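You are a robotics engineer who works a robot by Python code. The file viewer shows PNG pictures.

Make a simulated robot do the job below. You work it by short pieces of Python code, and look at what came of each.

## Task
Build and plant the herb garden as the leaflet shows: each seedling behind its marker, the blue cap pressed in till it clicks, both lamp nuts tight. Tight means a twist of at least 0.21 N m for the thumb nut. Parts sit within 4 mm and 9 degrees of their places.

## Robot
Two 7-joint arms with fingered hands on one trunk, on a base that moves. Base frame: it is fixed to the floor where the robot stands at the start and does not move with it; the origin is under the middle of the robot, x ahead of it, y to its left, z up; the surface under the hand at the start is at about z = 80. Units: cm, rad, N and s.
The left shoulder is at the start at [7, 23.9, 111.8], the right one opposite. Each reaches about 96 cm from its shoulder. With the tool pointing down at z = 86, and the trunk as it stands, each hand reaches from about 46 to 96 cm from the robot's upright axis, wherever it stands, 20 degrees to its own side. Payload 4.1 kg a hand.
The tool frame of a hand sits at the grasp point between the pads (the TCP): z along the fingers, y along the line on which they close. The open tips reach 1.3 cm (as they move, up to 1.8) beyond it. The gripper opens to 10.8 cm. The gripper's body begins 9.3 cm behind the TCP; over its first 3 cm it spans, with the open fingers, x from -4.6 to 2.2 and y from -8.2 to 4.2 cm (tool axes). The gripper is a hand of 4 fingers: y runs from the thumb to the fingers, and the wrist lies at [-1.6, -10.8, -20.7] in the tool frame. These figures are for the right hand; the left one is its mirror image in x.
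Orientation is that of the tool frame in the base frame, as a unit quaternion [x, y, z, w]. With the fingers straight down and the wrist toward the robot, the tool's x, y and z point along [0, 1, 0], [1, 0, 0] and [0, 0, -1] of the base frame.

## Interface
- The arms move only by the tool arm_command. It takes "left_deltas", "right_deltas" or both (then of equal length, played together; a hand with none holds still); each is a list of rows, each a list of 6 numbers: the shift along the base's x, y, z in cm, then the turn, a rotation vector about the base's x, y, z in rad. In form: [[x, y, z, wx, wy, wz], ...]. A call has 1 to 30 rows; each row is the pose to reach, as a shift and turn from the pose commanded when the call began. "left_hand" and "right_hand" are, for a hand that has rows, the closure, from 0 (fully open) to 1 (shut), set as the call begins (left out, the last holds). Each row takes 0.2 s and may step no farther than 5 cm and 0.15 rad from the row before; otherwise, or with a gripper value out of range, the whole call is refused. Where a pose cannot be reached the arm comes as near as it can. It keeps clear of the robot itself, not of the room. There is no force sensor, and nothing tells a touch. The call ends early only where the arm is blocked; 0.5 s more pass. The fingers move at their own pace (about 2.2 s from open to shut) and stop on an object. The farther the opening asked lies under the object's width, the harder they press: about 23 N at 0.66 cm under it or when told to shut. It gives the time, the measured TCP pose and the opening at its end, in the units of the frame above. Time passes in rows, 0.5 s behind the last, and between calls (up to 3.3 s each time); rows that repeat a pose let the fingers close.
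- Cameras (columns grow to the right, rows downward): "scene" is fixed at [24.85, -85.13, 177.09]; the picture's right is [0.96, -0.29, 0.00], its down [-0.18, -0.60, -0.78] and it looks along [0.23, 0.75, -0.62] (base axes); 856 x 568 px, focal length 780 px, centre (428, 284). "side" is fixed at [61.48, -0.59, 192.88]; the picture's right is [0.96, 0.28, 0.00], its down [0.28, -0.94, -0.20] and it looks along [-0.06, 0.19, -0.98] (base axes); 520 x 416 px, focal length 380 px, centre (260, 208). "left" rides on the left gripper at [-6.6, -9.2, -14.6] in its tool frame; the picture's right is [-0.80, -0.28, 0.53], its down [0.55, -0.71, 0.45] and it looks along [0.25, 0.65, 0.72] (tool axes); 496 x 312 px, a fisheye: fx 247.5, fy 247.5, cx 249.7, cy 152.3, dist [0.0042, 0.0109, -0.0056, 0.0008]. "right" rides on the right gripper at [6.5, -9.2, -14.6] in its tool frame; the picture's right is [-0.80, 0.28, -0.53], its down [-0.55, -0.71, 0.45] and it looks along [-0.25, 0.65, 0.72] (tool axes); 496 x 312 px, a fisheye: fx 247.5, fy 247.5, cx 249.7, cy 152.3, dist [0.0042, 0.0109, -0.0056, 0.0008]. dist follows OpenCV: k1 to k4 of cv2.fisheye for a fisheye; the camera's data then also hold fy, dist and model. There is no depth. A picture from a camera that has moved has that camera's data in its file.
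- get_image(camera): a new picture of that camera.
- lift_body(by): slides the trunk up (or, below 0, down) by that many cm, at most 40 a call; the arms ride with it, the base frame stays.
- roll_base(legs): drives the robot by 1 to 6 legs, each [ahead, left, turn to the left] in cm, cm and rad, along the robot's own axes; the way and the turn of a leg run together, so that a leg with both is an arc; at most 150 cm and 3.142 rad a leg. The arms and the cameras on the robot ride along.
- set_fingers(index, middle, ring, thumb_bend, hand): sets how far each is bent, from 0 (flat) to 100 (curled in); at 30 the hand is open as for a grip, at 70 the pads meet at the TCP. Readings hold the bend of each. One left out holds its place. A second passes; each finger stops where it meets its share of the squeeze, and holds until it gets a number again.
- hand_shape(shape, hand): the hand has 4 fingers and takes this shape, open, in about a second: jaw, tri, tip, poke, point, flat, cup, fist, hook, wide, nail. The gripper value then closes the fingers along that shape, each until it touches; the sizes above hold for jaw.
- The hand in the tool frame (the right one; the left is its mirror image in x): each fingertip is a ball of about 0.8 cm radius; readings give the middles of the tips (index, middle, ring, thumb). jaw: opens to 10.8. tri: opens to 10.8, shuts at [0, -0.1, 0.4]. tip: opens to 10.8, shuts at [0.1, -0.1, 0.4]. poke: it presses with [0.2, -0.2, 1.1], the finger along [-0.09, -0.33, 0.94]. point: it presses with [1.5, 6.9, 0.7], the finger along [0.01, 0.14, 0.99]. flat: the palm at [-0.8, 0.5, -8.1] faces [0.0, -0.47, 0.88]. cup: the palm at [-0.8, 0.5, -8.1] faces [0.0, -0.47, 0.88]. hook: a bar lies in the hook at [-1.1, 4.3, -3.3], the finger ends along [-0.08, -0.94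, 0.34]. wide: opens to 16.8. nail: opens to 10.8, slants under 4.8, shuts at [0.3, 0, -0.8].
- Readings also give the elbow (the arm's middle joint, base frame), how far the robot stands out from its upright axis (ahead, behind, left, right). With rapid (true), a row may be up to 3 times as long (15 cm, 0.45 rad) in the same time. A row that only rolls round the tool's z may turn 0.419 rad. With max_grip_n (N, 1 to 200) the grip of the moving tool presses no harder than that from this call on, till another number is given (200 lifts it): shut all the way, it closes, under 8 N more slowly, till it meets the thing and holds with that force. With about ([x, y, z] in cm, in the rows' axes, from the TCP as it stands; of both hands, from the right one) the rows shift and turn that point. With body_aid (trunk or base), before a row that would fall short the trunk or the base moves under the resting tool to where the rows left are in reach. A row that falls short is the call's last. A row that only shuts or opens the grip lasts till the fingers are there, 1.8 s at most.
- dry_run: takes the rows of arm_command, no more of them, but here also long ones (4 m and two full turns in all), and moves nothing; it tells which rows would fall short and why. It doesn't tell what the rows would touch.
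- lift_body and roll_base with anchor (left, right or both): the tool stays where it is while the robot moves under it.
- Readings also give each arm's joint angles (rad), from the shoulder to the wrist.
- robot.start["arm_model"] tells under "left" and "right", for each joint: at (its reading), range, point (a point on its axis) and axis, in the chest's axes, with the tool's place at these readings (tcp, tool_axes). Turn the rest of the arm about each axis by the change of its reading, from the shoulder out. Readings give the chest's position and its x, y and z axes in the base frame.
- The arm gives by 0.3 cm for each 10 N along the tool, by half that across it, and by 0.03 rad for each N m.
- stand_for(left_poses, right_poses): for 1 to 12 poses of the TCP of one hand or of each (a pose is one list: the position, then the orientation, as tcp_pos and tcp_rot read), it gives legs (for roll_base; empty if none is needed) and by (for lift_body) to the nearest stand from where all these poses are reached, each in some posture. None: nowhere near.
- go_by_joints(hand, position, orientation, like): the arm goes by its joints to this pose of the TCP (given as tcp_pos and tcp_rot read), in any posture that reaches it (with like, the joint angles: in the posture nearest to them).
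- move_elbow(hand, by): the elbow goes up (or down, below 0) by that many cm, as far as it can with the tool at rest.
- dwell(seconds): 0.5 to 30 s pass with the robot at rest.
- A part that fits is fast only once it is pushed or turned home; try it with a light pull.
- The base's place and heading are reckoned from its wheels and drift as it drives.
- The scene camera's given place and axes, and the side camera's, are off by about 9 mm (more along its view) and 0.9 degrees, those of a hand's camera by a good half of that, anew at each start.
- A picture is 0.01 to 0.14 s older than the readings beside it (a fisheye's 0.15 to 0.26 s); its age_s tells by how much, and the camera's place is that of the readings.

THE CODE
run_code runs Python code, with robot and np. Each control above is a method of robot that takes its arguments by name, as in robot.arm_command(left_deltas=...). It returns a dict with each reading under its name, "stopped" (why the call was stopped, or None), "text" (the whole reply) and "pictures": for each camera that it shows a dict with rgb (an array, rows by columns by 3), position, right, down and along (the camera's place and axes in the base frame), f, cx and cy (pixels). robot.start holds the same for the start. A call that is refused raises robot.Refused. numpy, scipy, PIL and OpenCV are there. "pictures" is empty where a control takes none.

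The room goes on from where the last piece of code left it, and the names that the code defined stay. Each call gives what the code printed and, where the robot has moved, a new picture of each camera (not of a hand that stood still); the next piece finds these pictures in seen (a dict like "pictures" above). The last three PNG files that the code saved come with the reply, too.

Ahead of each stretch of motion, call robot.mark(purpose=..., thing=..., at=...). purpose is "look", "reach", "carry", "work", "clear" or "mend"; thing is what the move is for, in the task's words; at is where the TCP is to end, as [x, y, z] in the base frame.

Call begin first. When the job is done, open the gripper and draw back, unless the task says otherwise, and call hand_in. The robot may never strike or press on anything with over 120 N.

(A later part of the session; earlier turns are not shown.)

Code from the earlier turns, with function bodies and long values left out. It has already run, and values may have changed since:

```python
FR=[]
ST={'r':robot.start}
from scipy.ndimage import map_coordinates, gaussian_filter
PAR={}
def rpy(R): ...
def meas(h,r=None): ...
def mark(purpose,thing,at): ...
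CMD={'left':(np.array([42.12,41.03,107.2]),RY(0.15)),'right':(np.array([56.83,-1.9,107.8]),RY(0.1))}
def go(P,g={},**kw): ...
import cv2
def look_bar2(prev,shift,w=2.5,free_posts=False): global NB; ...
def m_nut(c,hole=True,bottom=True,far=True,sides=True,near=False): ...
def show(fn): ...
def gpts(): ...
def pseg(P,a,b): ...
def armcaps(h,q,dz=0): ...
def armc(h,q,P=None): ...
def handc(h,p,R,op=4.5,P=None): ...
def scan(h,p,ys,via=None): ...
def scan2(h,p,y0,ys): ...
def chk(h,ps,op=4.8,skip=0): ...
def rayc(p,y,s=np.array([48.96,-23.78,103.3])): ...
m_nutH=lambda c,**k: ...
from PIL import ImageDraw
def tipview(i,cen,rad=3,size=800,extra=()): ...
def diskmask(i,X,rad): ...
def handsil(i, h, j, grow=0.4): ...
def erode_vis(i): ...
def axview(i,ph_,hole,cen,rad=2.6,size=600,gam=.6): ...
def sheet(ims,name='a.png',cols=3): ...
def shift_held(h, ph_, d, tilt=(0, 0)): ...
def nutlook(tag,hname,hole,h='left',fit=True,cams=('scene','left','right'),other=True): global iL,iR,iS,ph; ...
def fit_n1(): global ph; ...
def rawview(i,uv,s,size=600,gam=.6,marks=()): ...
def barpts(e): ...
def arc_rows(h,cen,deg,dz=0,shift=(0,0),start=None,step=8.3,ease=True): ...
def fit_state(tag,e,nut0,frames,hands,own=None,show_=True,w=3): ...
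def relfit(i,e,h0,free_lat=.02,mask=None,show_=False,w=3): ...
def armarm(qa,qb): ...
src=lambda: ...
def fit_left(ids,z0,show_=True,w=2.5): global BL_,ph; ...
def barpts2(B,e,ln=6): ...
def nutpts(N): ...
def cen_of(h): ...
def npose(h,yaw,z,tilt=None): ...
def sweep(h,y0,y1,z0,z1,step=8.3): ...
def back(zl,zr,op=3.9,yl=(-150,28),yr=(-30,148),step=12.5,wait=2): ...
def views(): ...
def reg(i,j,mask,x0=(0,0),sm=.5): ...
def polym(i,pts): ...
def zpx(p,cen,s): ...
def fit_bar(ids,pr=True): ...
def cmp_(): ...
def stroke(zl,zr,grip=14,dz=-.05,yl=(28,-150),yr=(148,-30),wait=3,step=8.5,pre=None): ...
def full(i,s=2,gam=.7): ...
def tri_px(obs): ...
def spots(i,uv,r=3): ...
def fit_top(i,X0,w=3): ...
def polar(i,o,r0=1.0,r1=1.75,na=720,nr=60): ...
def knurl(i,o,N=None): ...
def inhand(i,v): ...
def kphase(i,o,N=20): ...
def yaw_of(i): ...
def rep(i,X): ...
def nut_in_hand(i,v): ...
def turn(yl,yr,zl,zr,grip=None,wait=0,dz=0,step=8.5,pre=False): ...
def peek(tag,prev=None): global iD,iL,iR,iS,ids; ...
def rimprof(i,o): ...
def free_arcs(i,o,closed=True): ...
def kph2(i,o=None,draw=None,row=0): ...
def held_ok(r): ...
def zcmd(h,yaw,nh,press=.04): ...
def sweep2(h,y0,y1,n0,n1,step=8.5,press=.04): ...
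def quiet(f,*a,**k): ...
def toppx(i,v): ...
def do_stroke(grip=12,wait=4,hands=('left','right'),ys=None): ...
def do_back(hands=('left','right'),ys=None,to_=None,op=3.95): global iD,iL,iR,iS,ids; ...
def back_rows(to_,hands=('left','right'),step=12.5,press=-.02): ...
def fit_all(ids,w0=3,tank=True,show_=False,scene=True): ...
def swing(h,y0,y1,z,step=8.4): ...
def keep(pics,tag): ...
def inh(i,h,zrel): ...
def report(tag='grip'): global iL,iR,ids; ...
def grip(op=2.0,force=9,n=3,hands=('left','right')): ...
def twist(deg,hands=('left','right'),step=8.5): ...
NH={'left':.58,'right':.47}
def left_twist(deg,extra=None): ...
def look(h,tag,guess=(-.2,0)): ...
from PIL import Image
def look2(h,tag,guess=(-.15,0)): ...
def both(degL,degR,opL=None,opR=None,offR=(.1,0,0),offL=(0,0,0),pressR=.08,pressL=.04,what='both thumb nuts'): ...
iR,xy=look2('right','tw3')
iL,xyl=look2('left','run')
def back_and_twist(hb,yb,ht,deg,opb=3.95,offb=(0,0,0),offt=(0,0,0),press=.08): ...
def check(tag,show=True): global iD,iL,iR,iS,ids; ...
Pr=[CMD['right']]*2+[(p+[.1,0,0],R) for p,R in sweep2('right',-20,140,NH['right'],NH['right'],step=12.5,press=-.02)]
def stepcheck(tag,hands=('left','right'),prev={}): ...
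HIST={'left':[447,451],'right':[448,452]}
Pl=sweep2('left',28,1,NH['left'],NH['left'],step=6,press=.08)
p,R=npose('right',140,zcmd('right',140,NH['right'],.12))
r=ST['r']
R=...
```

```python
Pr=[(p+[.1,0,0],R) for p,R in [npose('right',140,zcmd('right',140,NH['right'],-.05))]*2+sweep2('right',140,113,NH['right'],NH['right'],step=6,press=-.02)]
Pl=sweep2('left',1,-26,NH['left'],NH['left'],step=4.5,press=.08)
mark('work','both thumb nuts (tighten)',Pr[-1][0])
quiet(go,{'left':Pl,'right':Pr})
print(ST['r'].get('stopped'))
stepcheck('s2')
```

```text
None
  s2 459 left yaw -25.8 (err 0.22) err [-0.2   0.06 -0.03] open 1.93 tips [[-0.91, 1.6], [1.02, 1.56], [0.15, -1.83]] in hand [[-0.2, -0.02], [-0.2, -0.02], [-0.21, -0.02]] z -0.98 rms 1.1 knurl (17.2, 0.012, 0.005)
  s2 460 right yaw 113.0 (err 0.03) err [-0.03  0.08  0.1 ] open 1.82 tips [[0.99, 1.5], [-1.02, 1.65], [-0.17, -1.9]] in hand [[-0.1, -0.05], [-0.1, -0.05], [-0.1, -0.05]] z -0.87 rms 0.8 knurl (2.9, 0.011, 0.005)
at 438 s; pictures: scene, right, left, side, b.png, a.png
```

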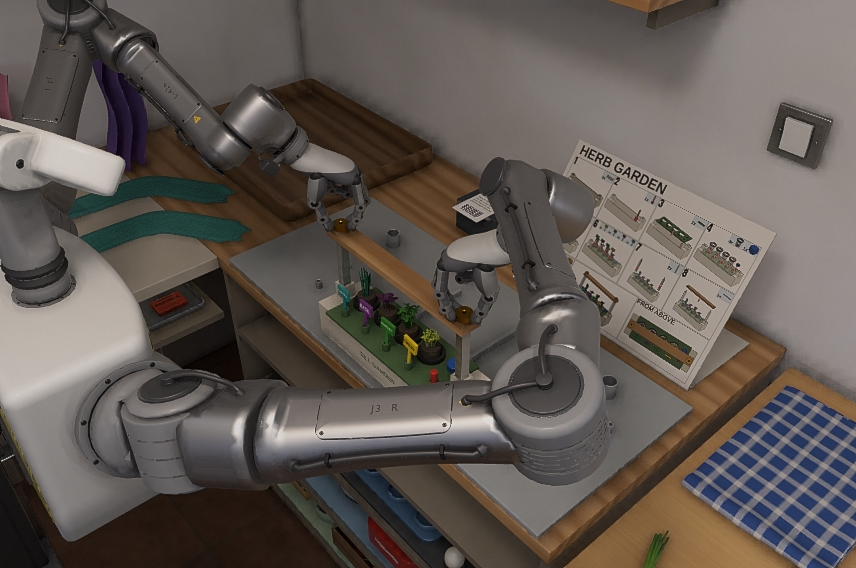

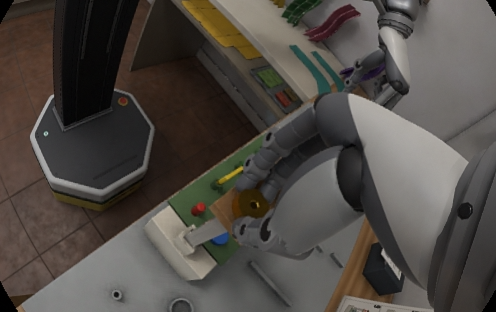

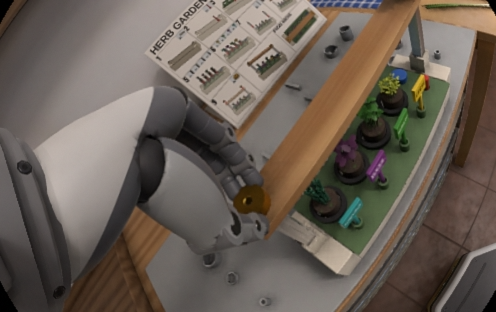

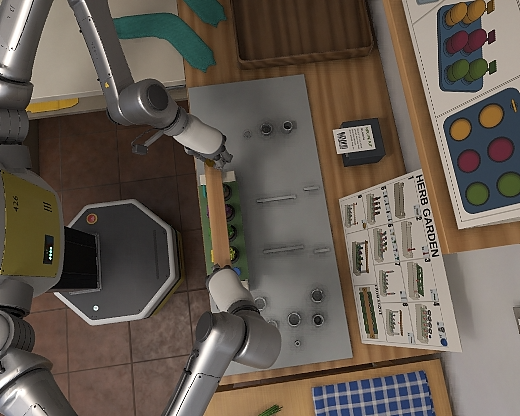

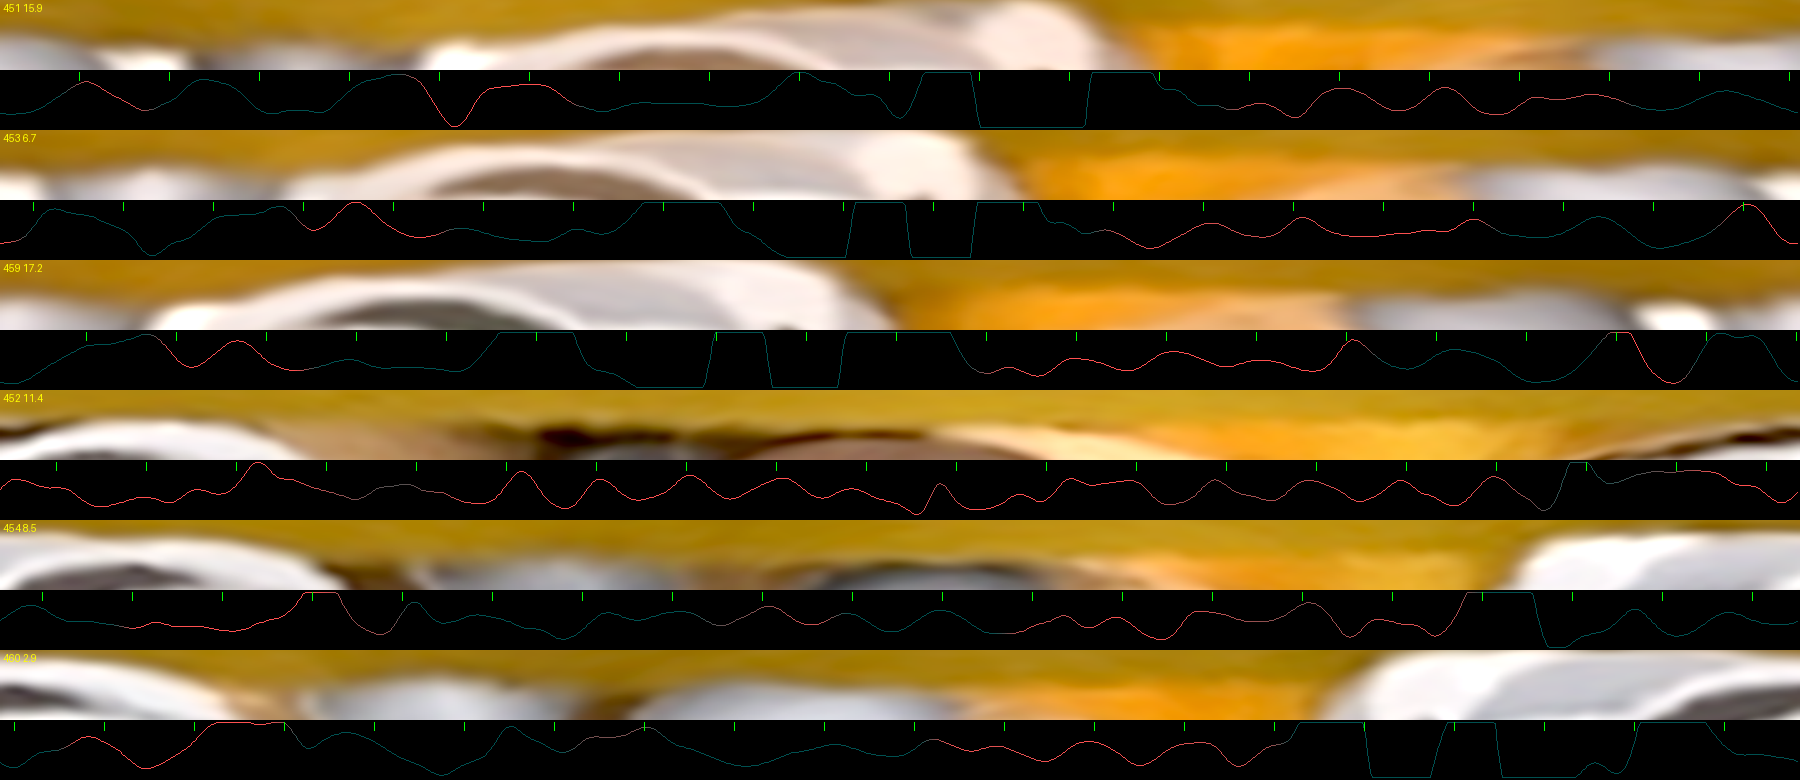

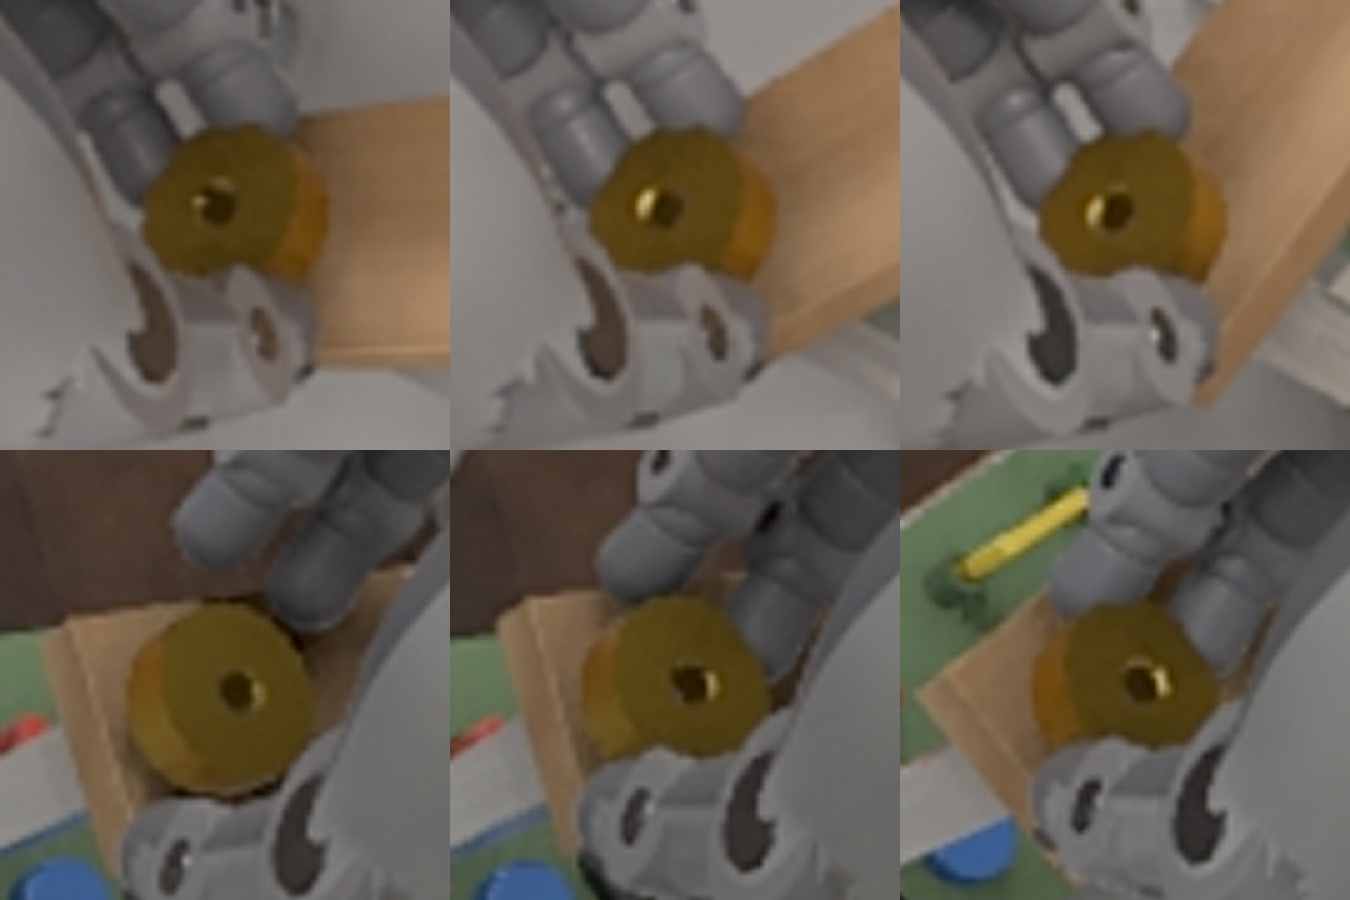

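```python
def ncent(i):
    a=gaussian_filter(FR[i]['rgb'][170:235,215:285].astype(float),(.7,.7,0)); q=a[...,2]/(a[...,0]+5)
    m=np.clip((.45-q)/.1,0,1)*(a[...,0]>25)*(a[...,0]>a[...,1]-3)
    n,lab=cv2.connectedComponents((m>.5).astype('u1')); k=np.argmax([0]+[(lab[20:45,20:50]==j).sum() for j in range(1,n)])
    mm=cv2.morphologyEx((lab==k).astype('u1'),cv2.MORPH_OPEN,np.ones((5,5),'u1')); ys,xs=np.nonzero(mm)
    return np.array([xs.mean()+215,ys.mean()+170,len(xs)]).round(1)
for i in (429,431,440,442,444,451,453,459): print('L',i,ncent(i))
for i in (438,439,441,443,448,454,460): print('R',i,ncent(i))
```

```text
L 429 [252.2 199.7 933. ]
L 431 [ 252.   200.4 1068. ]
L 440 [ 258.2  197.5 1289. ]
L 442 [251.9 200.  878. ]
L 444 [250.7 201.4 842. ]
L 451 [ 259.6  197.5 1255. ]
L 453 [255.2 198.1 994. ]
L 459 [253.4 199.5 885. ]
R 438 [247.7 203.4 911. ]
R 439 [247.3 203.4 940. ]
R 441 [ 246.1  204.3 1040. ]
R 443 [ 241.1  203.1 1353. ]
R 448 [249.6 202.2 812. ]
R 454 [ 248.7  204.  1000. ]
R 460 [248.3 203.8 848. ]
at 438 s; pictures: none, as the robot has not moved
```

```python
BASE={'left':np.array([-.19,-.02]),'right':np.array([-.08,-.03])}
def firm_steps(n,hands=('left','right'),deg=27,pressR=0.,pressL=.08):
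    for k in range(n):
        both(deg if 'left' in hands else None,deg if 'right' in hands else None,pressR=pressR,pressL=pressL,what='both thumb nuts (tighten)' if len(hands)==2 else 'thumb nut (tighten)')
        ok=not ST['r'].get('stopped')
        for h in hands:
            i,xy=look2(h,'f'); HIST[h].append(i); t=np.array(ST['r'][h+'_fingertips'])
            if abs(xy[0]-BASE[h][0])>.15 or abs(xy[1]-BASE[h][1])>.2 or abs(t[0,1]-t[1,1])>.25: ok=False
        if not ok: print('stop'); break
    W=Image.new('RGB',(1800,130*3*len(hands))); dr=ImageDraw.Draw(W); r_=0
    for h in hands:
        for i in HIST[h][-3:]: kph2(i,draw=(W,dr),row=r_); r_+=1
    W.save('b.png'); sheet([rawview(i,(250,203),45,size=450,gam=.7) for h in hands for i in HIST[h][-3:]],'a.png',3)
NH['left']=.45; NH['right']=.45
firm_steps(2)
```

```text
f 461 left yaw -53.1 (err -0.08) err [-0.16  0.08  0.04] open 1.95 tips [[-0.91, 1.6], [0.93, 1.64], [0.15, -1.83]] in hand [[-0.19, -0.0], [-0.19, -0.0], [-0.18, -0.0]] z -1.05 rms 0.8 knurl (4.5, 0.004, 0.009)
  f 462 right yaw 85.7 (err -0.31) err [0.02 0.27 0.14] open 1.8 tips [[1.03, 1.39], [-1.02, 1.65], [-0.11, -2.07]] in hand [[-0.13, -0.07], [-0.12, -0.07], [-0.13, -0.07]] z -0.98 rms 0.8 knurl (14.1, 0.008, 0.006)
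stop
at 440 s; pictures: scene, right, left, side, b.png, a.png
```

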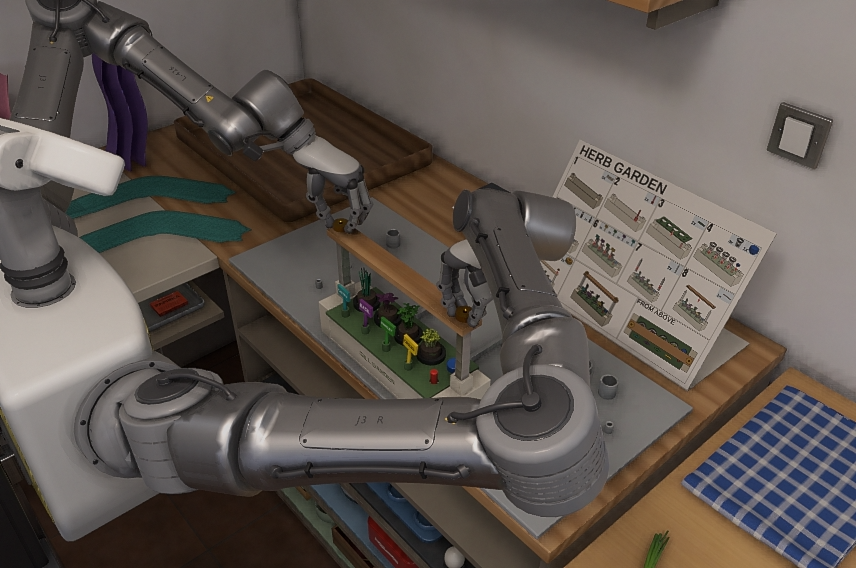

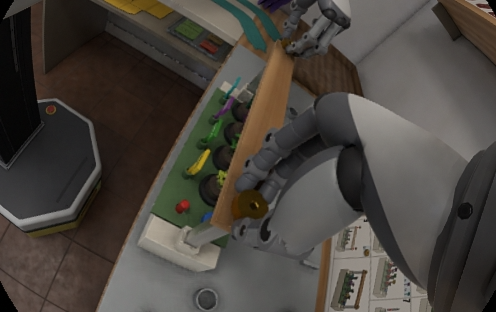

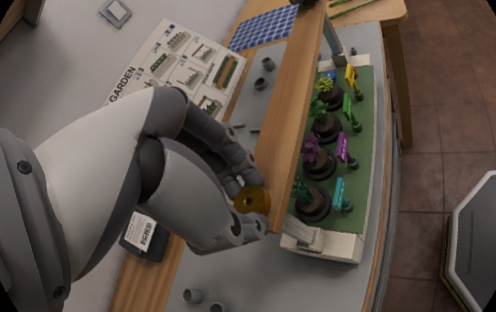

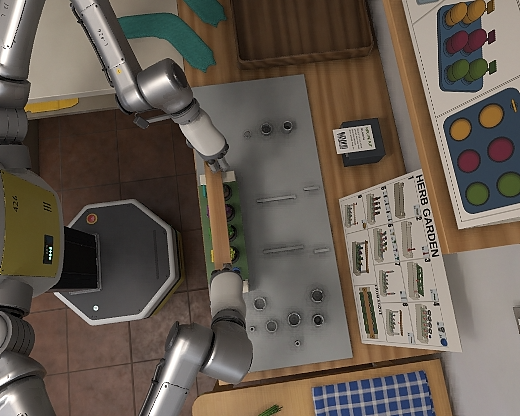

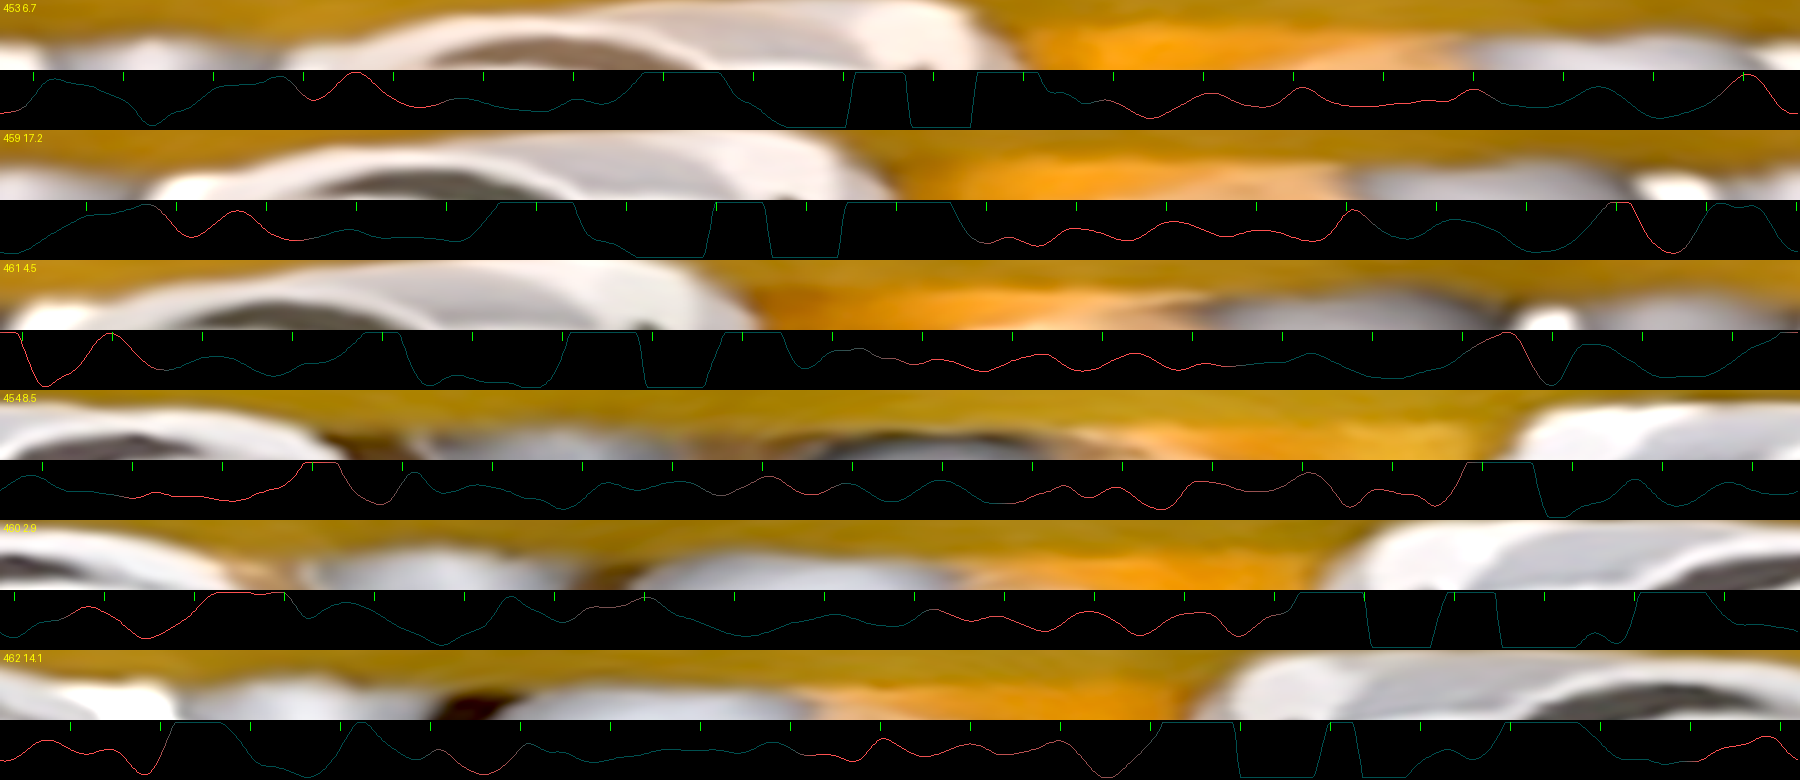

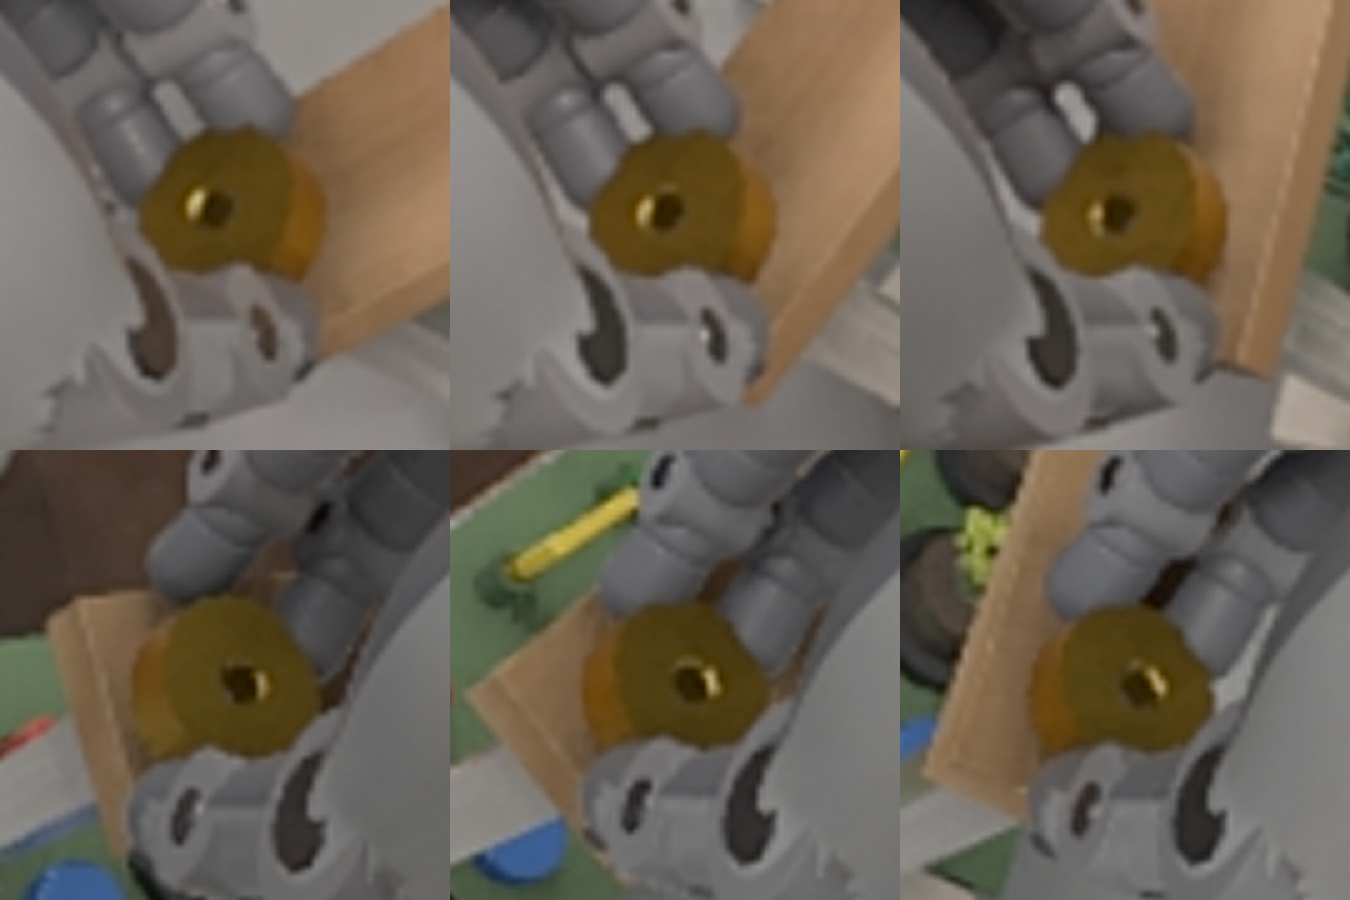

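```python
def firm_steps(n,hands=('left','right'),deg=27,pressR=0.,pressL=.08):
    for k in range(n):
        both(deg if 'left' in hands else None,deg if 'right' in hands else None,pressR=pressR,pressL=pressL,what='both thumb nuts (tighten)' if len(hands)==2 else 'thumb nut (tighten)')
        ok=not ST['r'].get('stopped')
        for h in hands:
            i,xy=look2(h,'f'); HIST[h].append(i); t=np.array(ST['r'][h+'_fingertips'])
            if abs(xy[0]-BASE[h][0])>.17 or abs(xy[1]-BASE[h][1])>.2 or abs(t[0,1]-t[1,1])>.4: ok=False
        if not ok: print('stop'); break
    W=Image.new('RGB',(1800,130*4*len(hands))); dr=ImageDraw.Draw(W); r_=0
    for h in hands:
        for i in HIST[h][-4:]: kph2(i,draw=(W,dr),row=r_); r_+=1
    W.save('b.png'); sheet([rawview(i,(250,203),45,size=400,gam=.7) for h in hands for i in HIST[h][-4:]],'a.png',4)
firm_steps(3,deg=31)
```

```text
f 463 left yaw -84.0 (err 0.02) err [-0.06  0.18  0.05] open 1.97 tips [[-0.91, 1.6], [0.93, 1.64], [0.06, -2.01]] in hand [[-0.16, 0.01], [-0.16, 0.02], [-0.16, -0.0]] z -1.08 rms 0.8 knurl (7.2, 0.01, 0.008)
  f 464 right yaw 55.0 (err 0.09) err [-0.01  0.03  0.15] open 1.86 tips [[1.11, 1.51], [-0.97, 1.6], [-0.11, -2.07]] in hand [[-0.17, -0.07], [-0.17, -0.07], [-0.17, -0.07]] z -0.95 rms 1.1 knurl (13.6, 0.003, 0.006)
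  f 465 left yaw -115.0 (err 0.08) err [-0.18  0.16  0.05] open 1.85 tips [[-0.89, 1.4], [0.94, 1.39], [0.12, -2.23]] in hand [[-0.45, 0.03], [-0.45, 0.04], [0.1, -0.04]] z -1.06 rms 1.0 knurl (12.6, 0.012, 0.006)
  f 466 right yaw 24.4 (err 0.43) err [ 0.06 -0.4   0.13] open 1.55 tips [[0.98, 1.39], [-1.01, 0.89], [-0.18, -2.47]] in hand [[-0.24, 0.09], [0.03, 0.35], [-0.06, 0.01]] z -1.04 rms 1.1 knurl (12.4, 0.01, 0.01)
stop
at 443 s; pictures: scene, right, left, side, b.png, a.png
```

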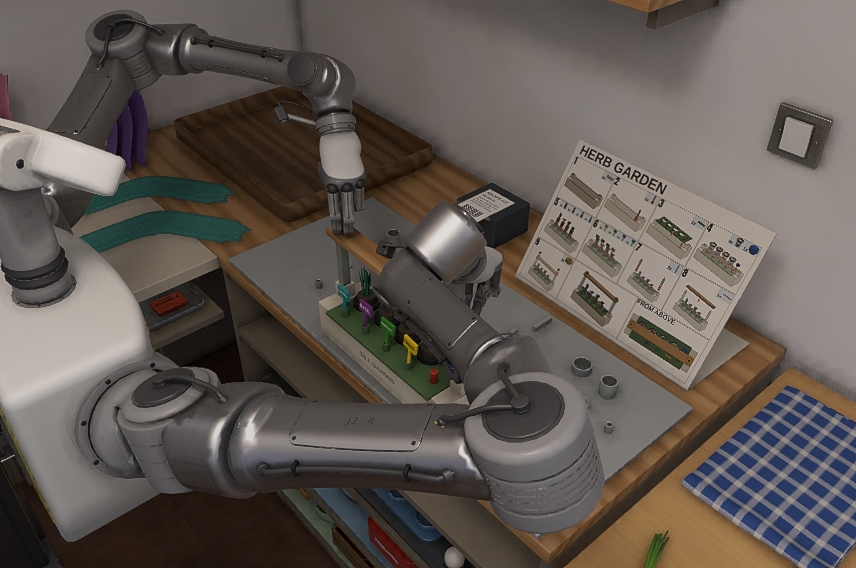

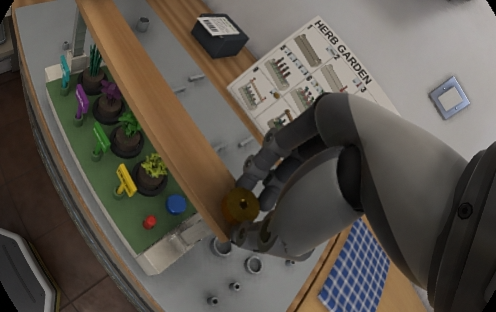

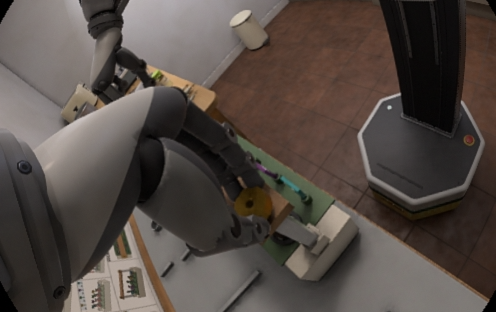

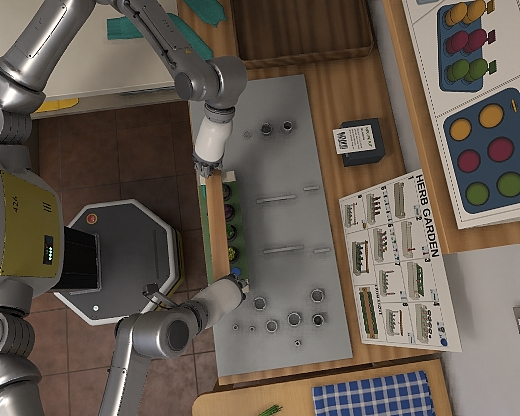

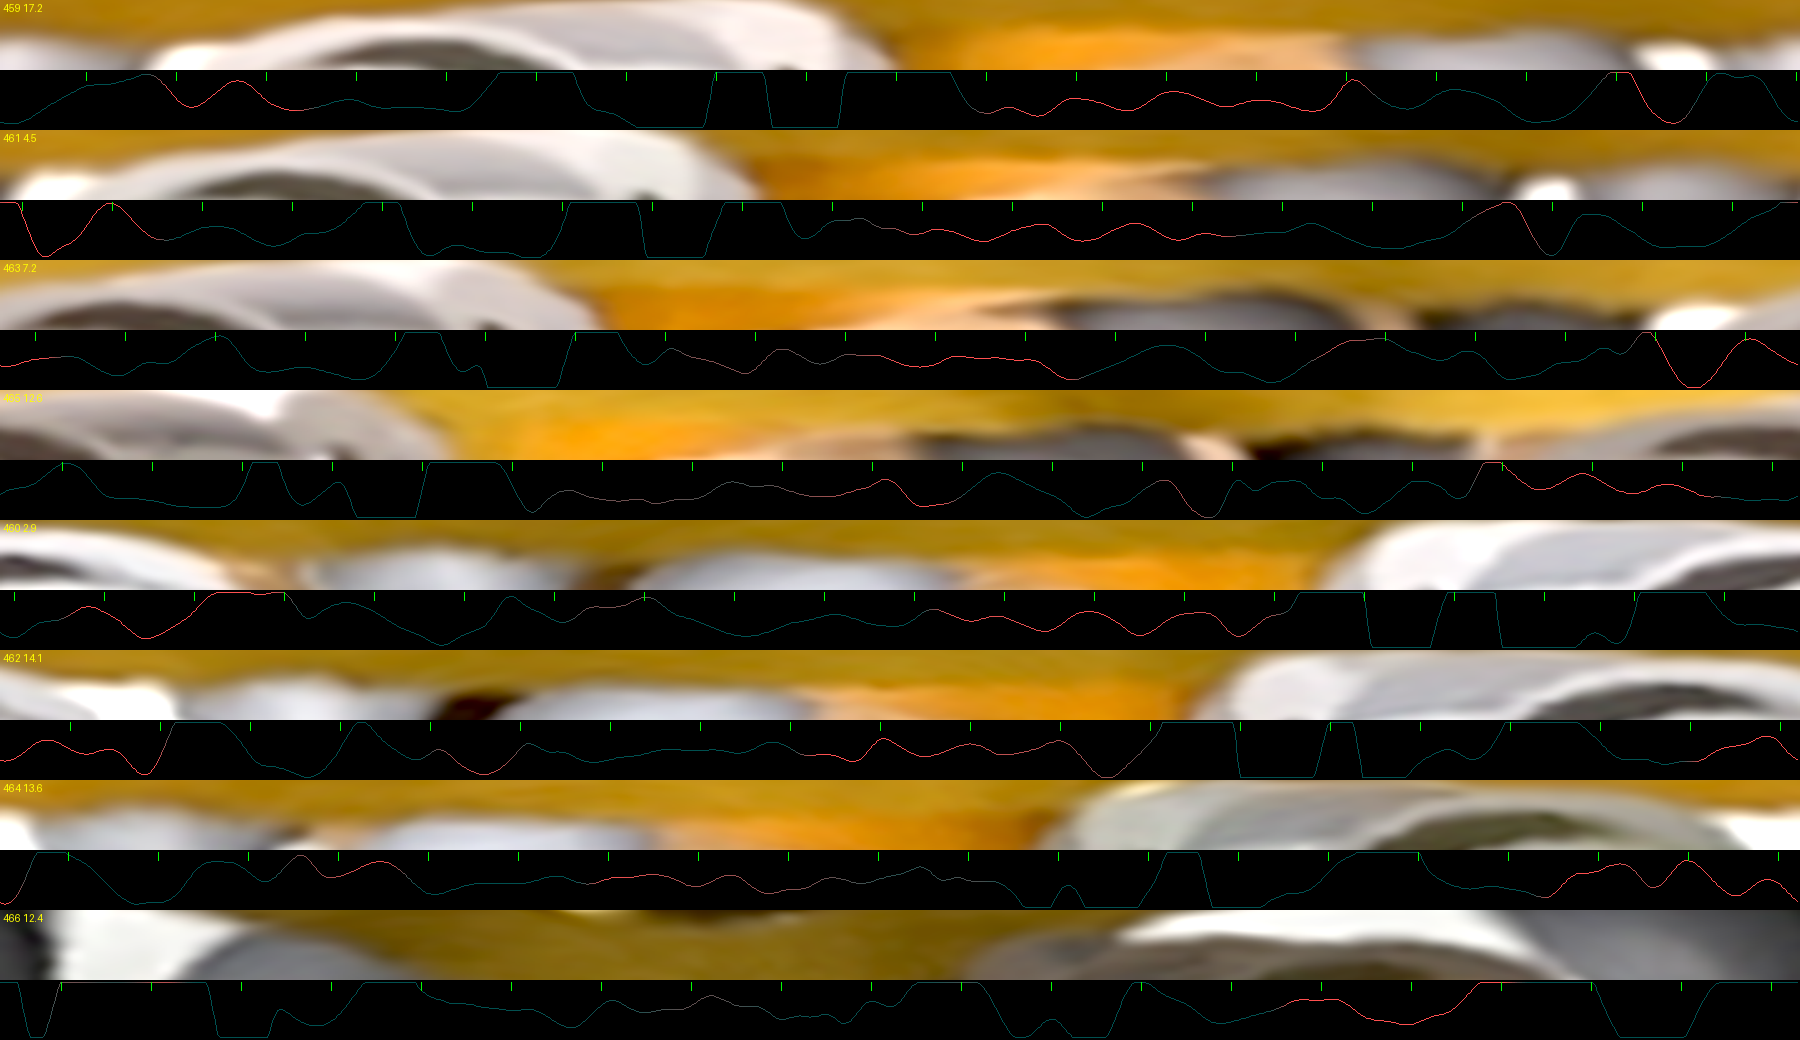

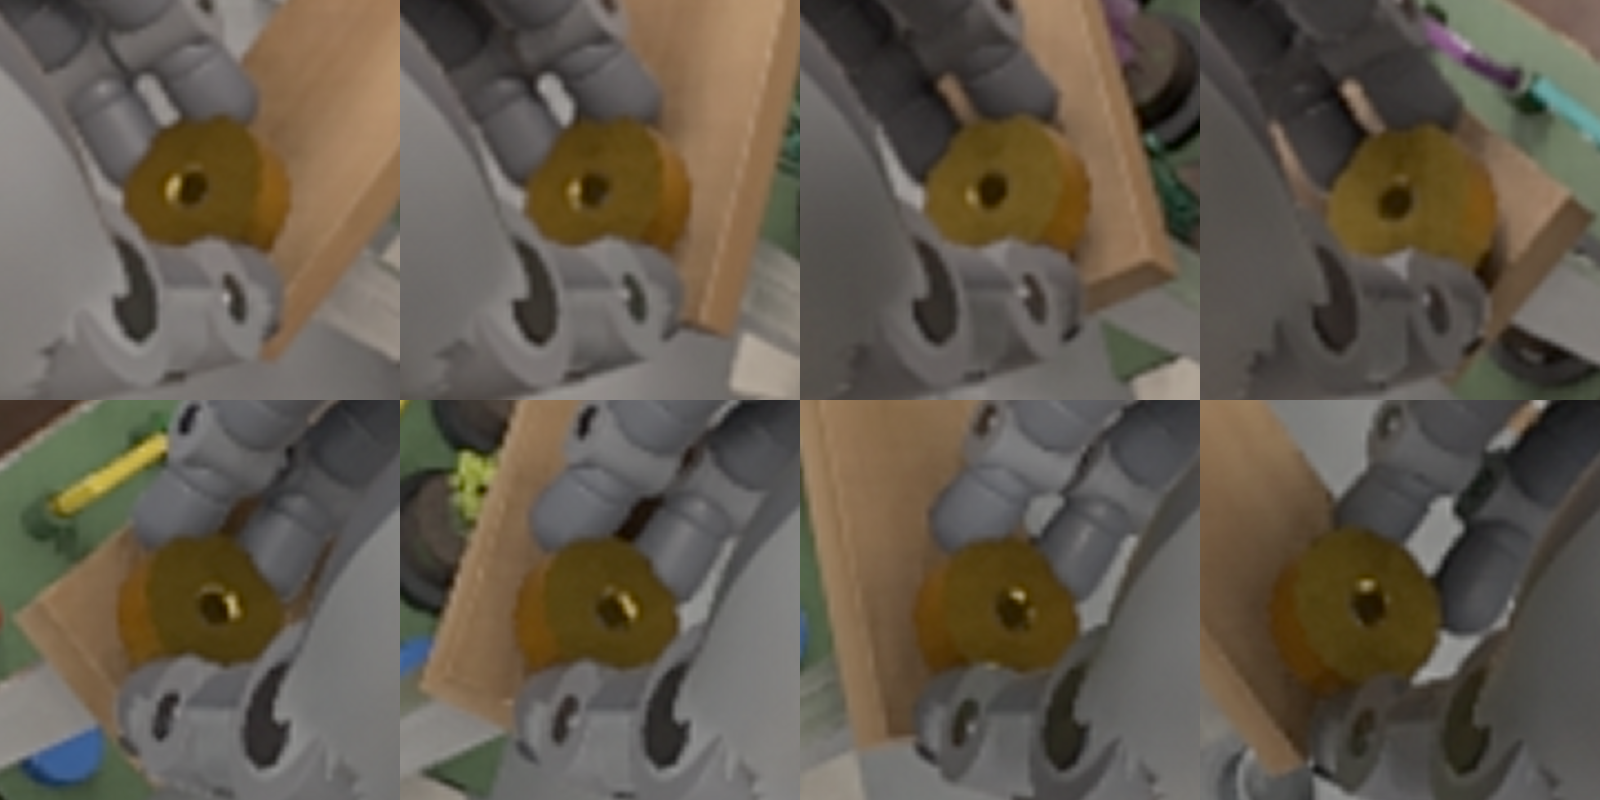

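```python
check('stall')
sheet([full(iL,2),full(iR,2)],'b.png',1)
```

```text
stall 469 left yaw -114.8 (0.08) err [-0.18  0.16  0.05] open 1.85 tips [[-0.89, 1.4], [0.94, 1.39], [0.12, -2.23]] 
     nut-hole [-0.03 -0.11  0.4 ] in hand [-0.44  0.04 -1.14] hole [ 48.23   5.86 102.47] phase (12.5, 0.013, 0.006)
  stall 470 right yaw 24.6 (0.43) err [ 0.06 -0.4   0.13] open 1.55 tips [[0.98, 1.39], [-1.01, 0.89], [-0.18, -2.47]] 
     nut-hole [-0.11 -0.07  0.67] in hand [-0.67  0.82 -0.66] hole [ 47.45 -25.36 102.53] phase (6.5, 0.016, 0.006)
  tank [ 48.06 -10.01] -0.2 t 442.9
at 443 s; pictures: a.png, b.png
```

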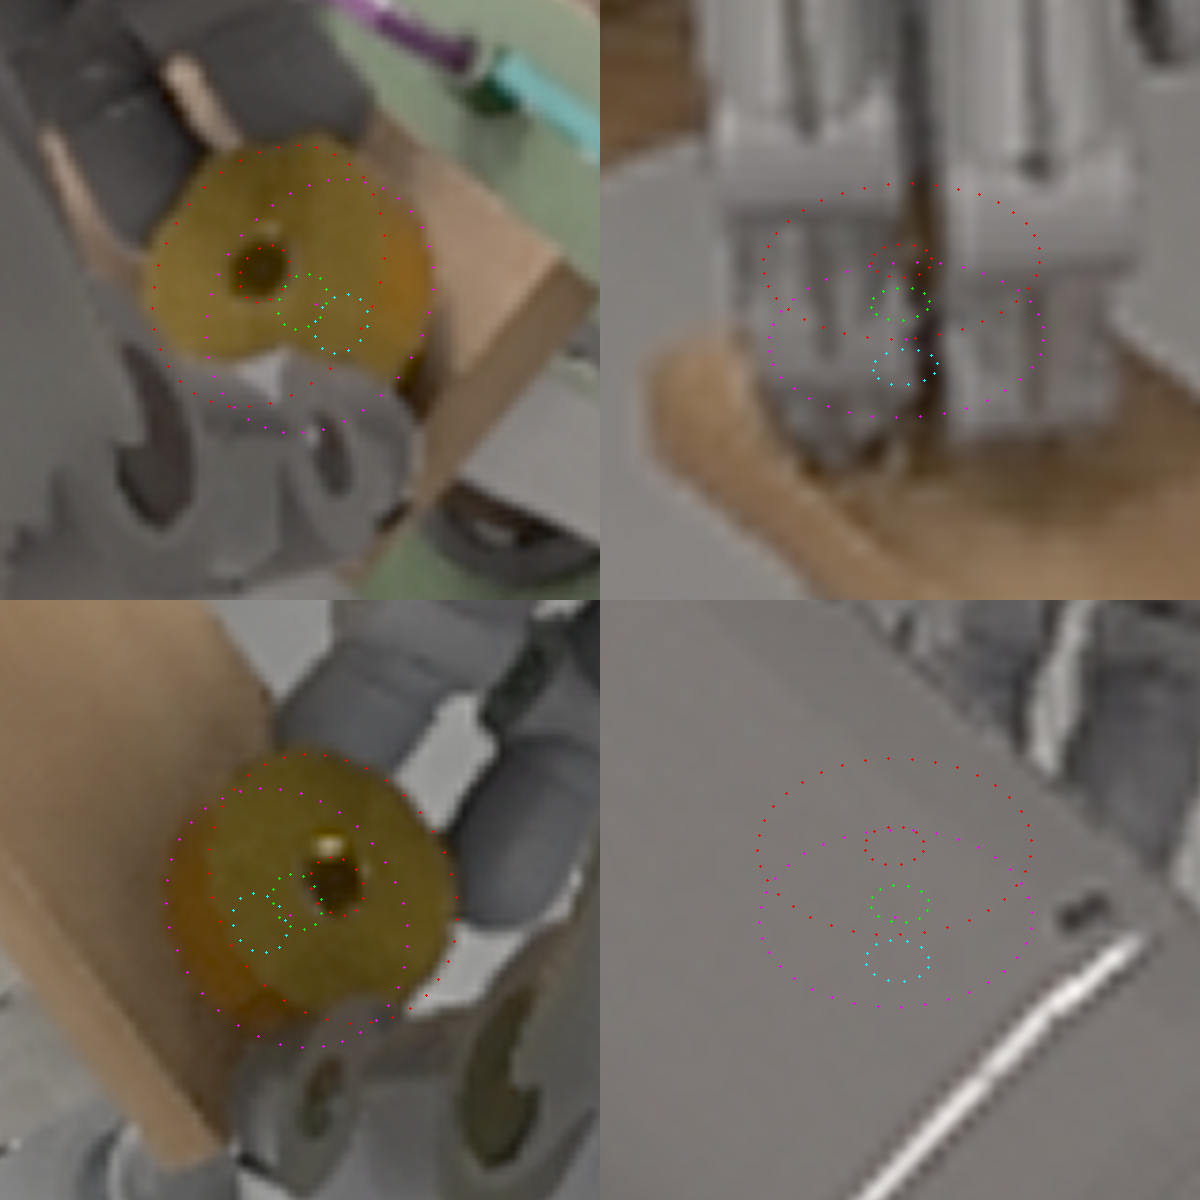

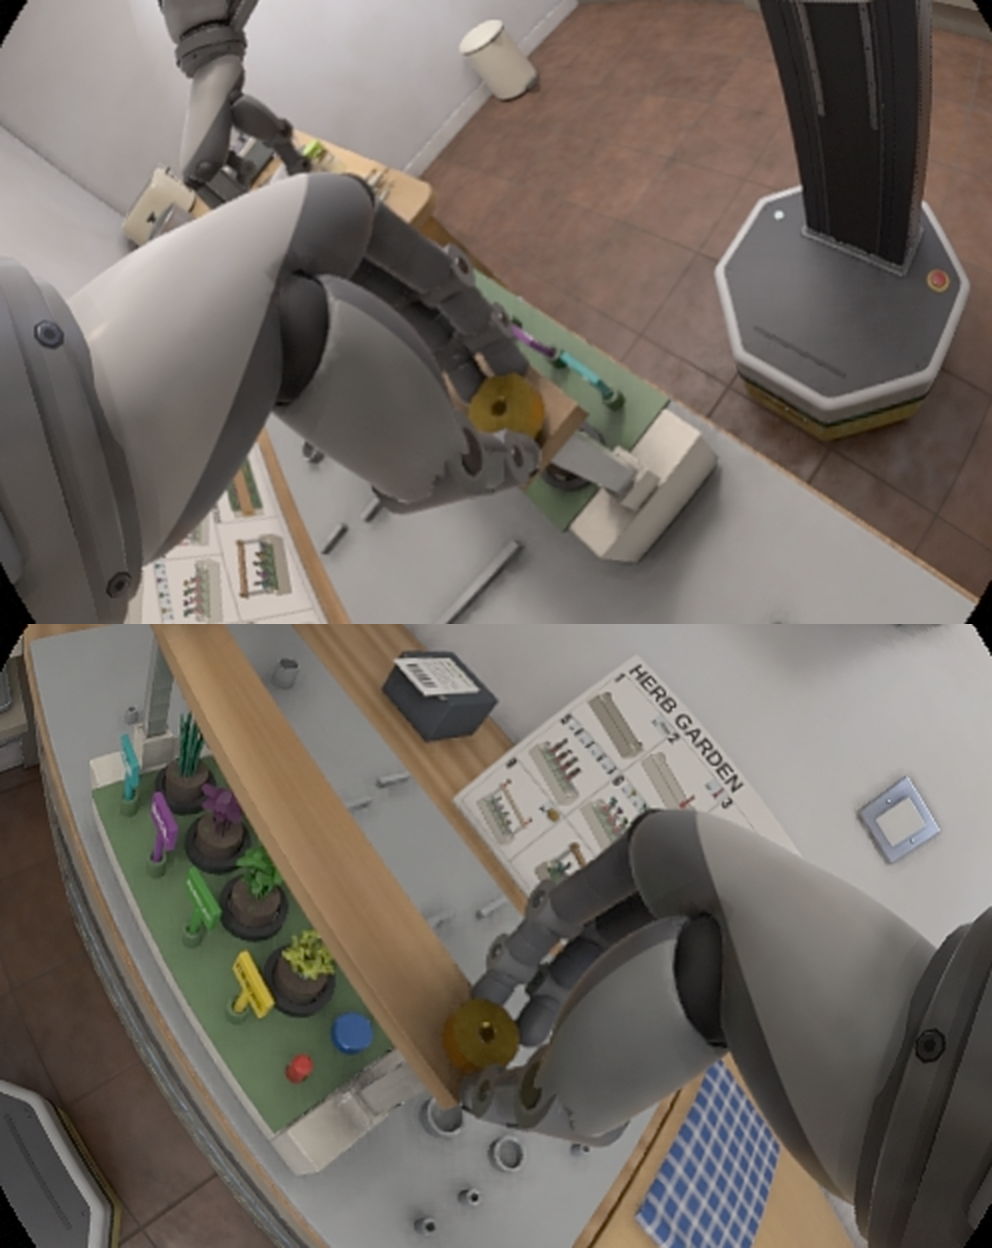

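```python
Pl=[CMD['left']]*3+sweep2('left',-115,0,.45,.45,step=12.5,press=-.02)
Pr=[CMD['right']]*3+[(p+[.1,0,0],R) for p,R in sweep2('right',24,88,.45,.45,step=7,press=-.02)]
mark('reach','thumb nuts (new grip)',Pr[-1][0])
quiet(go,{'left':Pl,'right':Pr},{'left':1-3.95/10.8,'right':1-3.95/10.8},rapid=True)
print(ST['r'].get('stopped'))
PAR['barG']=np.array([48.1,-9.95,102.52,0,0,-0.004])
check('open')
HIST={'left':[iL],'right':[iR]}
W=Image.new('RGB',(1800,130*2)); dr=ImageDraw.Draw(W)
for r_,i in enumerate((iL,iR)): print(i,kph2(i,draw=(W,dr),row=r_))
W.save('b.png')
```

```text
None
  open 473 left yaw 0.1 (0.08) err [-0.22  0.16  0.04] open 4.17 tips [[-0.96, 2.74], [0.93, 2.7], [0.19, -2.88]] 
     nut-hole [-0.05 -0.08  0.41] in hand [-0.12  0.16 -1.19] hole [ 48.23   5.76 102.48] phase (16.6, 0.007, 0.003)
  open 474 right yaw 88.0 (-0.10) err [-0.18  0.1   0.17] open 4.02 tips [[1.08, 2.79], [-0.95, 2.7], [-0.16, -2.78]] 
     nut-hole [ 0.16 -0.01  0.47] in hand [-0.09  0.01 -0.93] hole [ 47.87 -25.47 102.59] phase (10.0, 0.009, 0.003)
  tank [48.04 -9.99] -0.1 t 447.4
473 (16.6, 0.007, 0.003)
474 (10.0, 0.009, 0.003)
at 447 s; pictures: scene, right, left, side, a.png, b.png
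```

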